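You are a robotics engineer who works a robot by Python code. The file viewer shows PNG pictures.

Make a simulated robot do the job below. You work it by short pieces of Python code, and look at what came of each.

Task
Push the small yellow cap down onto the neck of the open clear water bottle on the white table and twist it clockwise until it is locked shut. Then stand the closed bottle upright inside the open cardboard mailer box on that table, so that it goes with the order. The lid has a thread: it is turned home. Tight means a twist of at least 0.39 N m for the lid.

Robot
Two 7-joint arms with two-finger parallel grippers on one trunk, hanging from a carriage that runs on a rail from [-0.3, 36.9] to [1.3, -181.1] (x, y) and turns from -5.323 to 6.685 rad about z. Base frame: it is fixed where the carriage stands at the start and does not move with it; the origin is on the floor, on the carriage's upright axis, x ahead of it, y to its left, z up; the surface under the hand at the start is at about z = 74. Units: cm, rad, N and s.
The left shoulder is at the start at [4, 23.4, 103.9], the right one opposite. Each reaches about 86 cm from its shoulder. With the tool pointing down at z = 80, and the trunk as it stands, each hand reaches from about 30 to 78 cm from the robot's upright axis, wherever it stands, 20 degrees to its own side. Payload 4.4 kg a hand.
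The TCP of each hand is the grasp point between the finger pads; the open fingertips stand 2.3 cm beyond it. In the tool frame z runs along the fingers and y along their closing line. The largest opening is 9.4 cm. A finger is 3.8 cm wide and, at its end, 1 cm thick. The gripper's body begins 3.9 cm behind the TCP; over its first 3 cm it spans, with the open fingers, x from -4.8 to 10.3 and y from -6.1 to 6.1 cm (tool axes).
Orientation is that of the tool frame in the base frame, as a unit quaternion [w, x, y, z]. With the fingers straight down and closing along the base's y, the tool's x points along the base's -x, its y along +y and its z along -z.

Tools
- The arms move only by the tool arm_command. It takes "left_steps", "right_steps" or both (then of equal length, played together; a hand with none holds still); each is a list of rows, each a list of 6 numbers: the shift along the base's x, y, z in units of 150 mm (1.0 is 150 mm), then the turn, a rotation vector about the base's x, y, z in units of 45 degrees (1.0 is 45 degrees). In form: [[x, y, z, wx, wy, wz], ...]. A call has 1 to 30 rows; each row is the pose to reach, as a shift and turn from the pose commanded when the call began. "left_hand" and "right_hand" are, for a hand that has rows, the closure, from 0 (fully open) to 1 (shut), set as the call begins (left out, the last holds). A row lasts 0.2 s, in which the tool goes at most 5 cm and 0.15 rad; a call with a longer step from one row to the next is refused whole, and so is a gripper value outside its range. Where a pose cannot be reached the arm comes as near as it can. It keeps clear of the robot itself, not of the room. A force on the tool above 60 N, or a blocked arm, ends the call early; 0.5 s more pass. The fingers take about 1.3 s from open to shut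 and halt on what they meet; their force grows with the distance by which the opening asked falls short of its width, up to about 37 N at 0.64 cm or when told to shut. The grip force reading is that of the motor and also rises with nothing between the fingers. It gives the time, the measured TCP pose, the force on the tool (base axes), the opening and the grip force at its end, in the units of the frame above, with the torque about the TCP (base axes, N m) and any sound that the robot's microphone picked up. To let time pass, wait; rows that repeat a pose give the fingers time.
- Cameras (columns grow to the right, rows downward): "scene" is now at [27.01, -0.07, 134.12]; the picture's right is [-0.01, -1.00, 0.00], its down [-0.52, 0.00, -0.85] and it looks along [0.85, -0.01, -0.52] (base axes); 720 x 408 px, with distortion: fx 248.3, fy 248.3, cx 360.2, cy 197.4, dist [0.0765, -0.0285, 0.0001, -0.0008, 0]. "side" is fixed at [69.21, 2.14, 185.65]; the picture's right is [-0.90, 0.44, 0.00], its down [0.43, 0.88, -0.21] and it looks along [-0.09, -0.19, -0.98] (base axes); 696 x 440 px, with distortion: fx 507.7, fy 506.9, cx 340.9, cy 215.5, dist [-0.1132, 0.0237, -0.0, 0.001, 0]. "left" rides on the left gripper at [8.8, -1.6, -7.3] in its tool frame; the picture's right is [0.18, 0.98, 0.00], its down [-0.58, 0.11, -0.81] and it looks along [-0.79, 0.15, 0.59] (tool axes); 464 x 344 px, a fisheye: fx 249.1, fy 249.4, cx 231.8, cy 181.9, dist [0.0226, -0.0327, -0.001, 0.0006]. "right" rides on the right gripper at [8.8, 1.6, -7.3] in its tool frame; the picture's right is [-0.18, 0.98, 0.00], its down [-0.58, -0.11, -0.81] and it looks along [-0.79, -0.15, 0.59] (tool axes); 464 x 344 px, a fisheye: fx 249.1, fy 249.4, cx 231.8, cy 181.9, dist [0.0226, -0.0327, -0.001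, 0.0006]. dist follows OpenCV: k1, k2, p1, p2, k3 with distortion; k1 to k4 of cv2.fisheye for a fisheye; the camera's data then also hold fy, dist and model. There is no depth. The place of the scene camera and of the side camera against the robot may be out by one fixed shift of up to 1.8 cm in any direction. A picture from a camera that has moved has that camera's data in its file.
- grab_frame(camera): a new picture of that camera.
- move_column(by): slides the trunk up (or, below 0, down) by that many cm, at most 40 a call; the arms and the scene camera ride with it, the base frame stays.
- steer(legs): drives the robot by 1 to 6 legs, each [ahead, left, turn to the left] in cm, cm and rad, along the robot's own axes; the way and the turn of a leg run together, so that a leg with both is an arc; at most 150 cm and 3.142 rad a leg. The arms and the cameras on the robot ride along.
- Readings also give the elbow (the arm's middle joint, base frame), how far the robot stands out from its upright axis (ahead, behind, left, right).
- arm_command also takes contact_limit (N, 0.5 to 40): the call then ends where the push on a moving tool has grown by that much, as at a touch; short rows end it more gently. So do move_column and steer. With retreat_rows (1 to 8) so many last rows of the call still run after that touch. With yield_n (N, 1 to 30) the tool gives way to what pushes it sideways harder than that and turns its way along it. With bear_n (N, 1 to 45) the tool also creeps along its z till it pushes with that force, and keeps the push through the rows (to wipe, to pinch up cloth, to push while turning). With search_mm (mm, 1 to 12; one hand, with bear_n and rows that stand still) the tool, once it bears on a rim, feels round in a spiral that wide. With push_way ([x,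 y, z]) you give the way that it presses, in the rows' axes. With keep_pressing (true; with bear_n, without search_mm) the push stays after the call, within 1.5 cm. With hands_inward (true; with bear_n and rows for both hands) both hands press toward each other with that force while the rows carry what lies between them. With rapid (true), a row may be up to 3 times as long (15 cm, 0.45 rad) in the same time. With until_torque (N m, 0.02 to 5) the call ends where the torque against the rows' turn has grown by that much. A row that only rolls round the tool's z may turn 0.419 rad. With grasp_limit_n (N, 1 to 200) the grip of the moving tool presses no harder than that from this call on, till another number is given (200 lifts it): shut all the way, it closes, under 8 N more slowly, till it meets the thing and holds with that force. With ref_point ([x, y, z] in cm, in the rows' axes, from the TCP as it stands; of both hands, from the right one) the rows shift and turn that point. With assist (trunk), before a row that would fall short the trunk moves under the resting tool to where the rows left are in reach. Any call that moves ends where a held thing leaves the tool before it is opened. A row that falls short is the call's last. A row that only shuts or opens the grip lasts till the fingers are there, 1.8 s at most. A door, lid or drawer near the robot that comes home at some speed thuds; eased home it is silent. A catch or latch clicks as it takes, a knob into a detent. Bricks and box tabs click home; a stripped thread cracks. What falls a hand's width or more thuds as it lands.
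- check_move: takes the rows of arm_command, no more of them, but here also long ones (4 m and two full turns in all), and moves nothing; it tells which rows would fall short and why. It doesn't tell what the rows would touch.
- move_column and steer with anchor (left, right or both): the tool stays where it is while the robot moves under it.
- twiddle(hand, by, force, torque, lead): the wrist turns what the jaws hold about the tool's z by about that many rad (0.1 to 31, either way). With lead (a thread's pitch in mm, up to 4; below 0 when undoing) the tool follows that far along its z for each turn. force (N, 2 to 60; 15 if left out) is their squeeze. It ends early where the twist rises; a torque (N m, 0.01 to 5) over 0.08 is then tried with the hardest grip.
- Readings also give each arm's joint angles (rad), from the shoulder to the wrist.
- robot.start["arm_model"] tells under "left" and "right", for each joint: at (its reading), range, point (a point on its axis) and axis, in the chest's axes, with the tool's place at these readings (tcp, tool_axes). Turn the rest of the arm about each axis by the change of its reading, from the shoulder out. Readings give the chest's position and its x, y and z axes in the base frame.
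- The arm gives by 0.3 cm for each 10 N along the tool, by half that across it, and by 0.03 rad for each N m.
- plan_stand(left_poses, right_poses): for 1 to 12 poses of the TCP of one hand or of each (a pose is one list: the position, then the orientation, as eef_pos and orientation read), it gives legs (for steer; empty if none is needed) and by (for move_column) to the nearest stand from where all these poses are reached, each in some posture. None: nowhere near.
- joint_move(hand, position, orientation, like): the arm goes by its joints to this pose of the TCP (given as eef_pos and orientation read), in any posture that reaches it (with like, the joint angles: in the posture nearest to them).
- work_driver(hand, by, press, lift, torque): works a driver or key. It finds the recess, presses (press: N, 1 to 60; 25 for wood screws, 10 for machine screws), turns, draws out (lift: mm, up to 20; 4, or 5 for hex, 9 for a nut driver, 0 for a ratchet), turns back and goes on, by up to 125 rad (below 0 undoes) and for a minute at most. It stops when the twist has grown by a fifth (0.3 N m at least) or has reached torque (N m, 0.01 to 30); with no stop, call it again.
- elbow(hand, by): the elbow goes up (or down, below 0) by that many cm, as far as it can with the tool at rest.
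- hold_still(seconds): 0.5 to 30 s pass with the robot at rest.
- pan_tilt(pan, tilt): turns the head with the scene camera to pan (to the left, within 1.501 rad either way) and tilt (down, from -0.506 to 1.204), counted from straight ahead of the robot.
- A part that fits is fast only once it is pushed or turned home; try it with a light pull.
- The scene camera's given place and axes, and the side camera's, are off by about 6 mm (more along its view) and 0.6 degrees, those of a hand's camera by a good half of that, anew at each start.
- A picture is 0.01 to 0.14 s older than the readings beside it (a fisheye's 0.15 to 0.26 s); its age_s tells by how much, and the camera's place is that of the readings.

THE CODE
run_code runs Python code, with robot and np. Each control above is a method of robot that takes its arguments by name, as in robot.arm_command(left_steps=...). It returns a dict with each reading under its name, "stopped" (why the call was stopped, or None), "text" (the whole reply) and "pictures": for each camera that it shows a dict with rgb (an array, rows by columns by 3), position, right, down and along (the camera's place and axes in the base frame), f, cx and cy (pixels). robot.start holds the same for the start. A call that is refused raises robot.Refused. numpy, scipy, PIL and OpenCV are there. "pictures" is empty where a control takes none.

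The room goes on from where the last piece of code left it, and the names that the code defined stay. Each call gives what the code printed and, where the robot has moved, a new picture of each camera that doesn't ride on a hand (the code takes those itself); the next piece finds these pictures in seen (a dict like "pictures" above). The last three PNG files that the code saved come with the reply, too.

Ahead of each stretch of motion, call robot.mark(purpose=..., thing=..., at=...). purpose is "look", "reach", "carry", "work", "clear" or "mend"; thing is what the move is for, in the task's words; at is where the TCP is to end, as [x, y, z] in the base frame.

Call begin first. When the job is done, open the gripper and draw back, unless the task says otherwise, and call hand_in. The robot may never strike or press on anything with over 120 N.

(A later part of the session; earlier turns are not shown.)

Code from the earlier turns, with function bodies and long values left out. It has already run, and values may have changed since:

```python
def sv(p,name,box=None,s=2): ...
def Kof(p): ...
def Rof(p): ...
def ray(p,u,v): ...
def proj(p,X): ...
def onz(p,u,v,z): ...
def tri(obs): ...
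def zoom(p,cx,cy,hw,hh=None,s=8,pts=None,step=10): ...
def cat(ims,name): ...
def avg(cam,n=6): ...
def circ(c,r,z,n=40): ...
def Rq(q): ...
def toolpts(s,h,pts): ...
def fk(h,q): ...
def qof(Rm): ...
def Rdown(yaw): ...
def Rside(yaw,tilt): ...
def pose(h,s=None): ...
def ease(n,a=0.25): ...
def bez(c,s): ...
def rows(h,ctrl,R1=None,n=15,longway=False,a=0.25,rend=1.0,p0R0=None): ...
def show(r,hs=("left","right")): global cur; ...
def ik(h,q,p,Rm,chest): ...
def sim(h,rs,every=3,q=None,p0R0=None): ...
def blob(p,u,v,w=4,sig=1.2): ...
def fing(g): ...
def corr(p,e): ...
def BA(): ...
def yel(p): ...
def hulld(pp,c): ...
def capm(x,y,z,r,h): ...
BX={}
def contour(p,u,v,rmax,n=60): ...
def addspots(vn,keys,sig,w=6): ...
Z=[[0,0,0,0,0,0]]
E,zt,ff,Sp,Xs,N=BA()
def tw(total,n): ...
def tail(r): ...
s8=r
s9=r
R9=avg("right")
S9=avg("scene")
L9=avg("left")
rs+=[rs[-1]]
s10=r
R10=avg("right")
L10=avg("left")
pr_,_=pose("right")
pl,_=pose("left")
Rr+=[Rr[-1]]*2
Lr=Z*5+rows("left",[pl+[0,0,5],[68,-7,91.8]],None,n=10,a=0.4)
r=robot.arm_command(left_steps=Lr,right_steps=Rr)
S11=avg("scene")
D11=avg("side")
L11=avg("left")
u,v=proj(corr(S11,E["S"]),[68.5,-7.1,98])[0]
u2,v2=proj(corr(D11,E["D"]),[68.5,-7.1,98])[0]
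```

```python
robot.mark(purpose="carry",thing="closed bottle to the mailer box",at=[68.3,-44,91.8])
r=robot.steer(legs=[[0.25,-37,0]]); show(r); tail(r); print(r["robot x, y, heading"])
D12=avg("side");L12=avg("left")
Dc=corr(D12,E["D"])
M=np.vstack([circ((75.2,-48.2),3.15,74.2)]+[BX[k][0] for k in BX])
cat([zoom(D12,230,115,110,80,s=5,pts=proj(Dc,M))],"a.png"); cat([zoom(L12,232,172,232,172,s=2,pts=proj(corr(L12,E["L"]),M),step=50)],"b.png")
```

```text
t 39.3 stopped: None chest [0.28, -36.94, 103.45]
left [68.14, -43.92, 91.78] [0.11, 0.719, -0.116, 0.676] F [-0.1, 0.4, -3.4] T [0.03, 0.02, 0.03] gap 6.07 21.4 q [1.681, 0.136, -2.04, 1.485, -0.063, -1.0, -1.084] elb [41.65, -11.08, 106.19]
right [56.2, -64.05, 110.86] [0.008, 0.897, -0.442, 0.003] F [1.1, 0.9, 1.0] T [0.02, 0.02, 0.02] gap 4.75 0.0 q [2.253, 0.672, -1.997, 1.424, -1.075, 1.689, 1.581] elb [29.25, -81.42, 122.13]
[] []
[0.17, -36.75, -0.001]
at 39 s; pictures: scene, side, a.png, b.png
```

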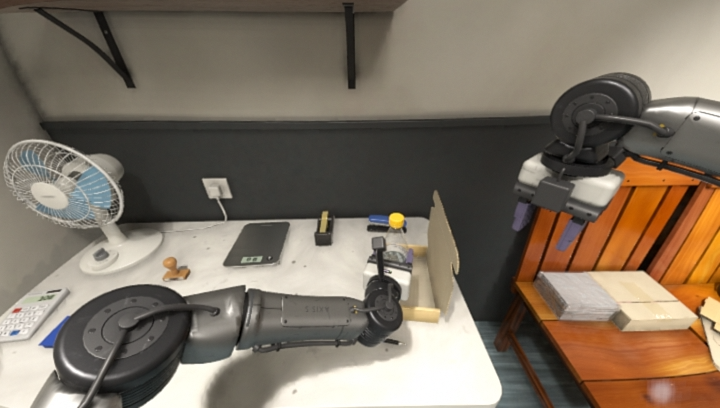

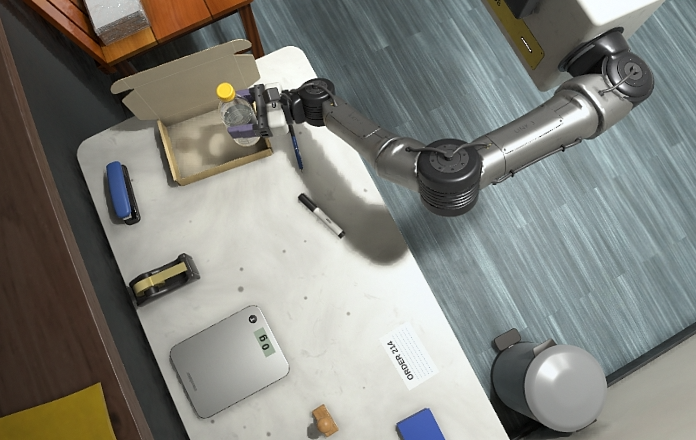

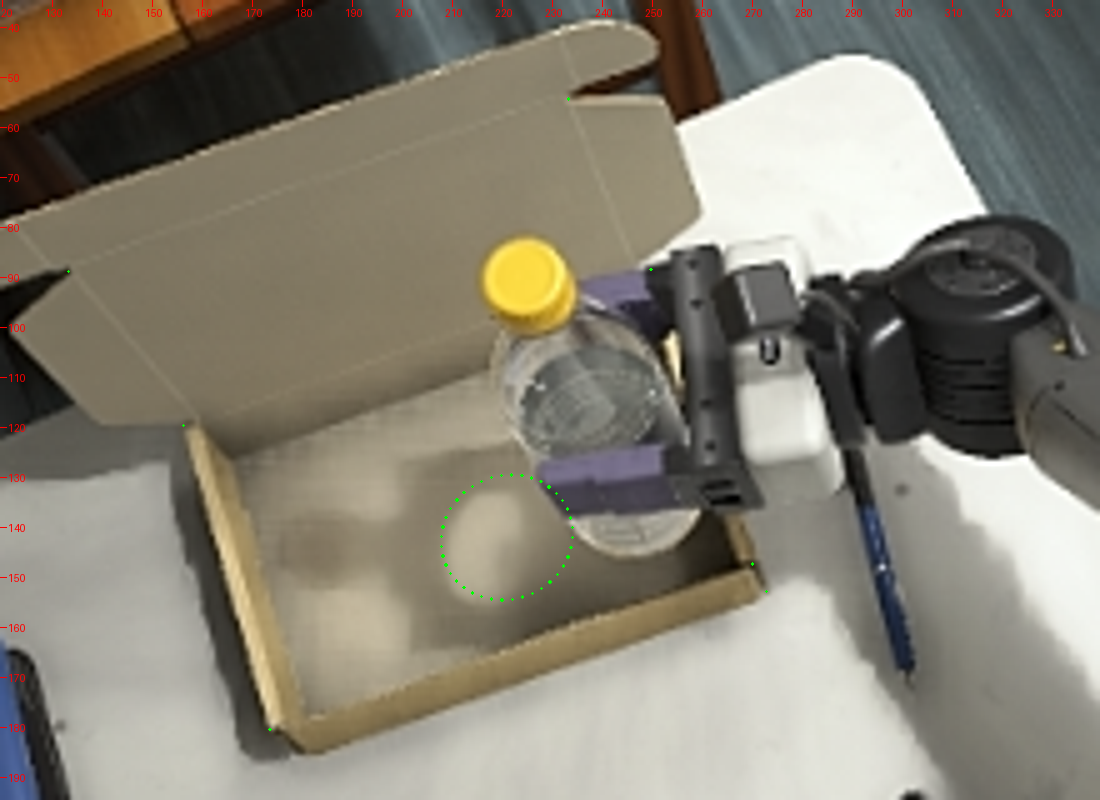

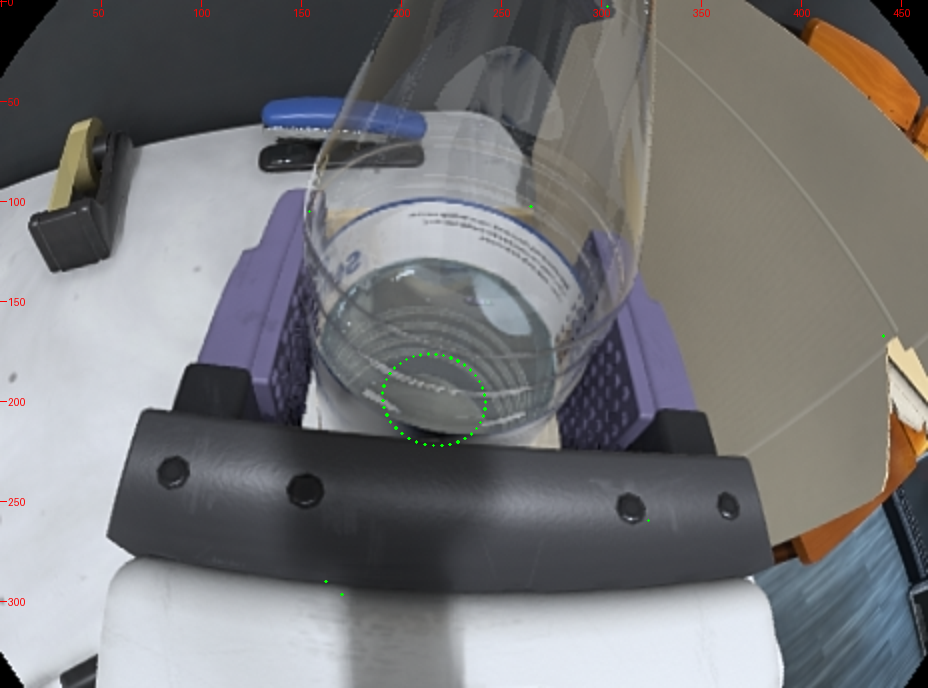

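```python
T=np.array([75.2,-48.0,85.7])
robot.mark(purpose="carry",thing="closed bottle into the mailer box",at=[75.2,-48.0,84.6])
Lr=rows("left",[[73.5,-47.2,92],T+[0,0,4],T],None,n=10,a=0.4)
print(robot.check_move(left_steps=Lr)["text"])
r=robot.arm_command(left_steps=Lr); show(r,["left"]); tail(r)
assert r["stopped"] is None and r["left_ft_force"][2]<-1.5
r=robot.arm_command(left_steps=[[0,0,-0.2*(i+1)/15,0,0,0] for i in range(8)],contact_limit=4); show(r,["left"]); tail(r)
D13=avg("side");L13=avg("left");S13=avg("scene")
cat([zoom(D13,230,115,110,80,s=4),zoom(S13,410,270,60,64,s=5)],"a.png"); sv(L13,"b.png")
```

```text
every row is in reach
t 41.7 stopped: None chest [0.28, -36.91, 103.45]
left [75.33, -47.94, 85.6] [0.11, 0.719, -0.117, 0.676] F [0.3, 0.3, -2.2] T [0.02, 0.01, -0.01] gap 6.07 21.4 q [1.489, -0.079, -2.028, 0.944, -0.182, -0.74, -1.016] elb [41.23, -19.08, 99.14]
["left joints allow a turn about the tool's z of: [2.443, -4.189]"] []
t 43.9 stopped: stopped in row 8 (left hand): the force on the tool changed by as much as was asked; the commanded pose now lies on the row's line, as far along as the tool got chest [0.32, -36.91, 103.45]
left [75.39, -47.84, 84.55] [0.11, 0.719, -0.117, 0.677] F [-0.3, 0.1, -1.7] T [0.0, -0.08, 0.0] gap 6.07 21.2 q [1.464, -0.086, -2.028, 0.922, -0.209, -0.737, -1.0] elb [40.85, -19.42, 98.11]
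["left joints allow a turn about the tool's z of: [2.443, -4.189]"] ["stopped in row 8 (left hand): the force on the tool changed by as much as was asked; the commanded pose now lies on the row's line, as far along as the tool got"]
at 44 s; pictures: scene, side, a.png, b.png
```

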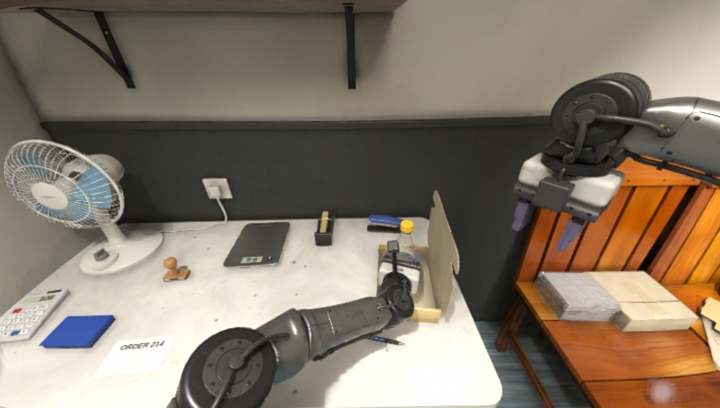

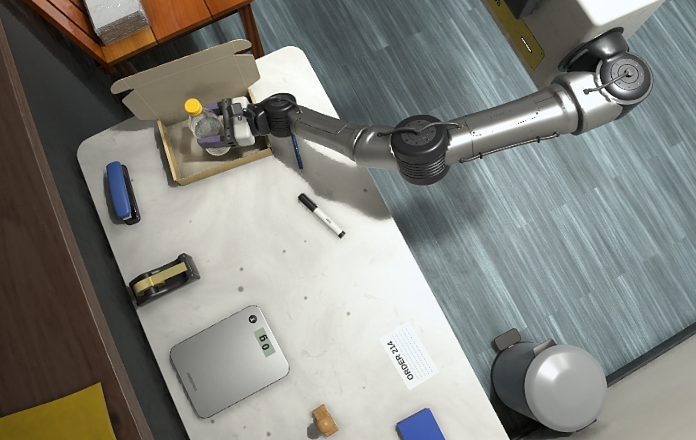

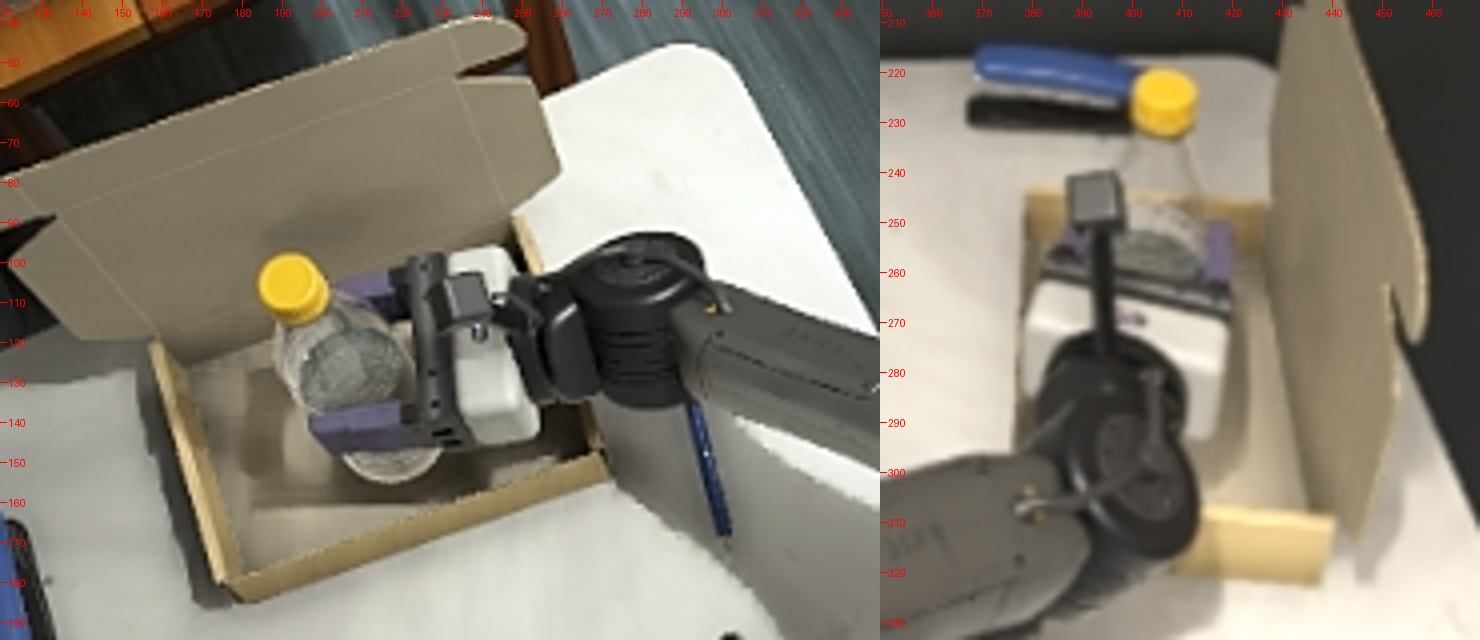

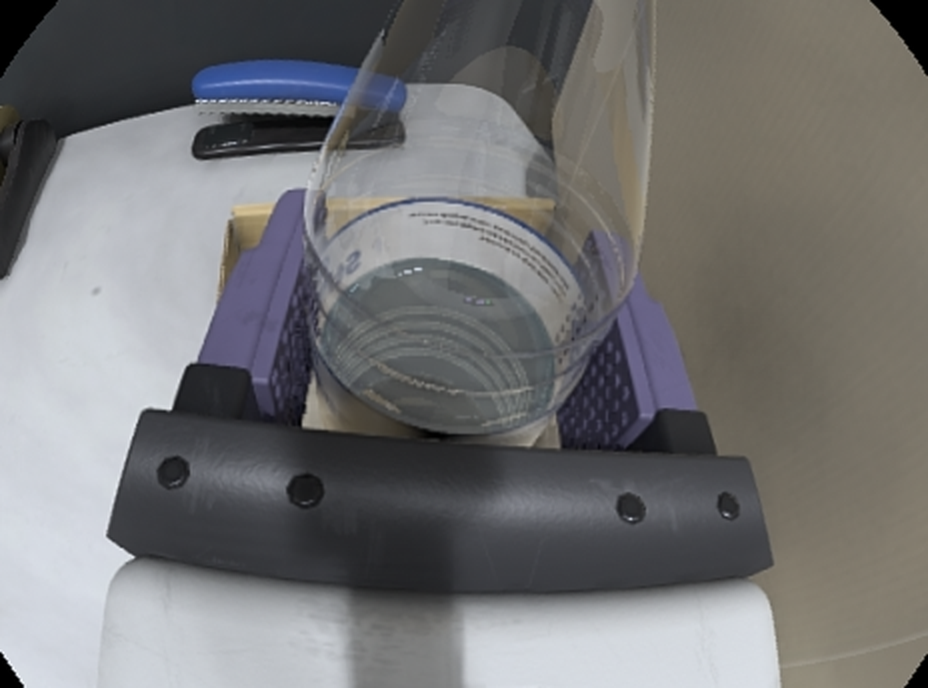

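```python
pl,Rl=pose("left"); zh=Rl.apply([0,0,1]); zh[2]=0; zh/=np.linalg.norm(zh)
T=pl-zh*19+[0,0,13]
robot.mark(purpose="clear",thing="closed bottle in the mailer box",at=[float(x) for x in T])
r=robot.arm_command(left_steps=Z,left_hand=0.07); show(r,["left"]); tail(r)
assert r["left_finger_gap"]>8
Lr=rows("left",[pl-zh*9+[0,0,4.5],T],None,n=12,a=0.4)
print(robot.check_move(left_steps=Lr)["text"])
r=robot.arm_command(left_steps=Lr); show(r); tail(r)
D14=avg("side");L14=avg("left");S14=avg("scene")
cat([zoom(D14,215,115,95,80,s=4),zoom(S14,410,265,60,64,s=5)],"a.png"); sv(L14,"b.png")
Dc=corr(D14,E["D"]); print(onz(Dc,192.5,105.5,95.55))
```

```text
t 44.6 stopped: None chest [0.3, -36.91, 103.45]
left [75.39, -47.84, 84.54] [0.11, 0.719, -0.117, 0.677] F [0.5, -0.3, 0.3] T [0.01, 0.0, 0.01] gap 8.7 0.1 q [1.464, -0.086, -2.028, 0.92, -0.209, -0.737, -1.0] elb [41.02, -19.19, 98.25]
['left_mean force: [0.05, -0.2, -0.06]', 'right_mean force: [0.14, -0.14, 0.02]', "left joints allow a turn about the tool's z of: [2.443, -4.189]"] []
every row is in reach
t 47.4 stopped: None chest [0.39, -36.89, 103.37]
left [57.31, -41.98, 97.6] [0.109, 0.719, -0.117, 0.677] F [0.0, -0.2, -0.6] T [-0.03, -0.04, 0.02] gap 8.7 0.0 q [1.796, 0.269, -1.96, 1.955, 0.044, -1.3, -1.192] elb [40.52, -6.46, 110.49]
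right [56.22, -64.02, 110.86] [0.008, 0.897, -0.442, 0.003] F [0.3, -0.3, -0.4] T [0.01, 0.0, 0.03] gap 4.75 0.0 q [2.253, 0.672, -1.995, 1.422, -1.075, 1.693, 1.581] elb [28.99, -81.28, 121.92]
["left joints allow a turn about the tool's z of: [2.618, -4.363]"] []
[ 76.029 -48.121  95.55 ]
at 47 s; pictures: scene, side, a.png, b.png
```

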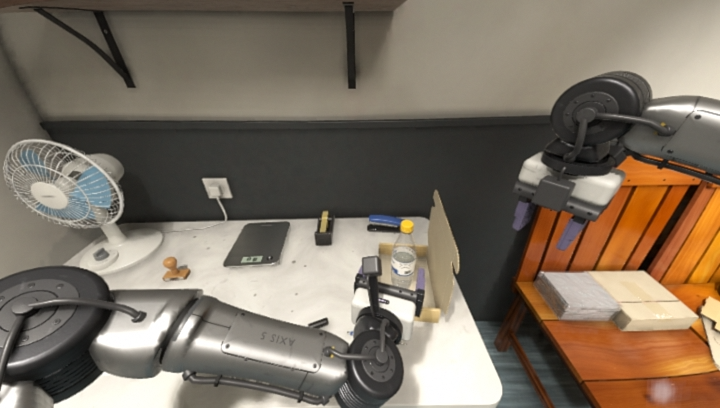

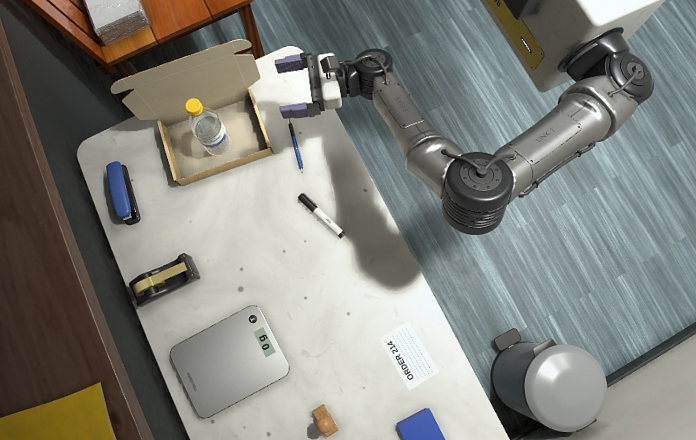

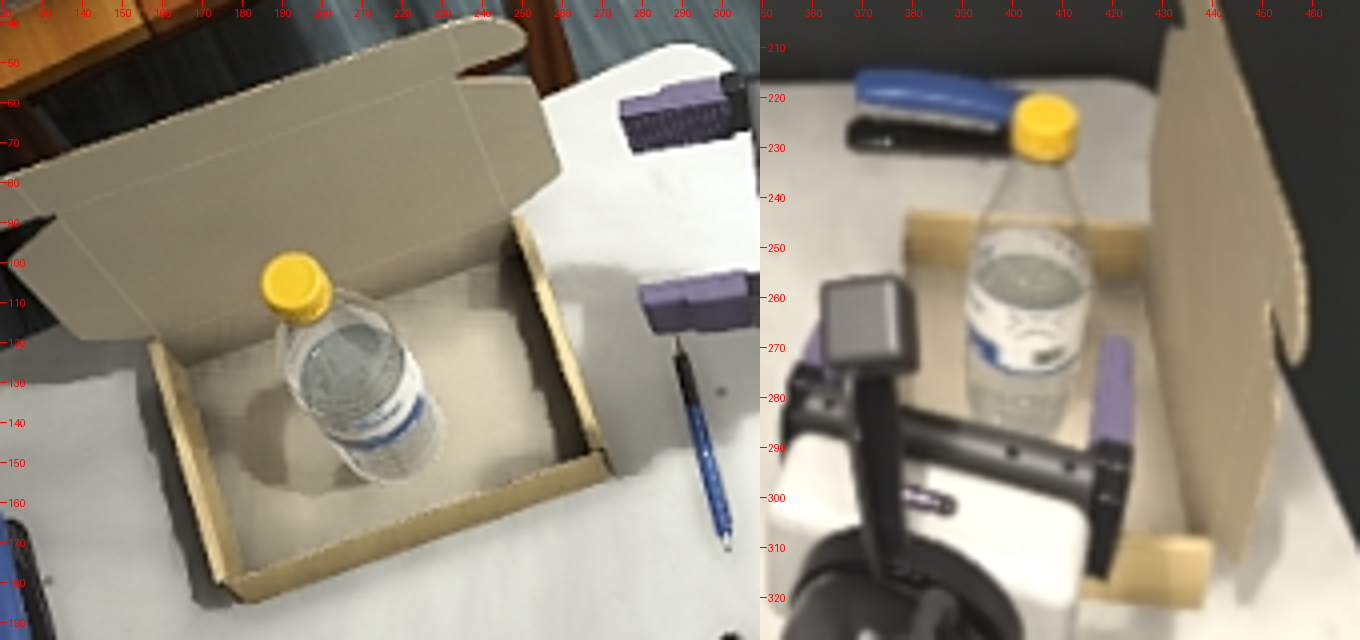

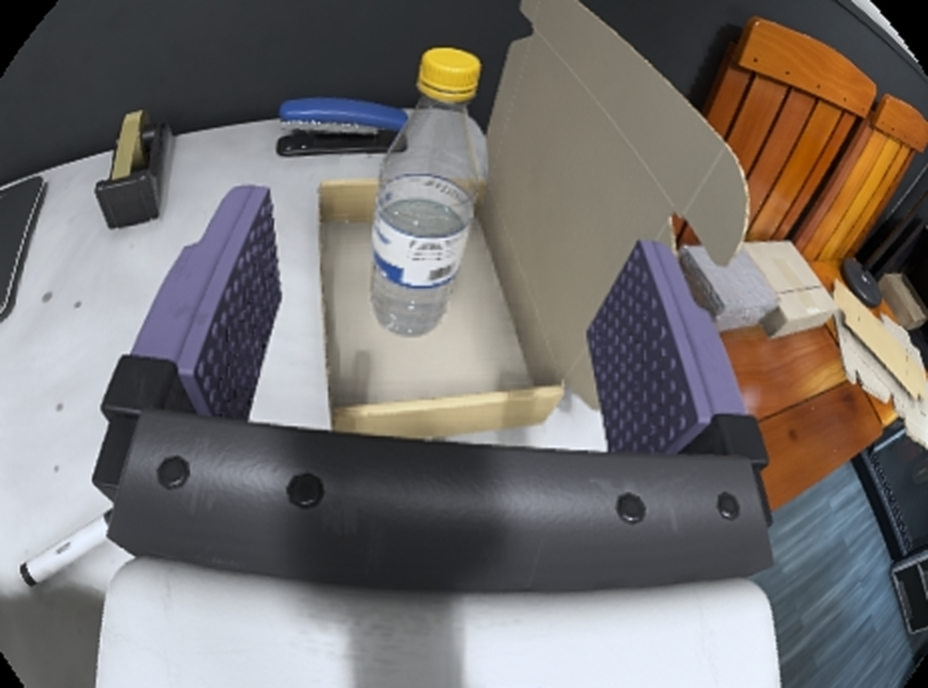

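Request:
hand_in()

```text
Handed in.
```

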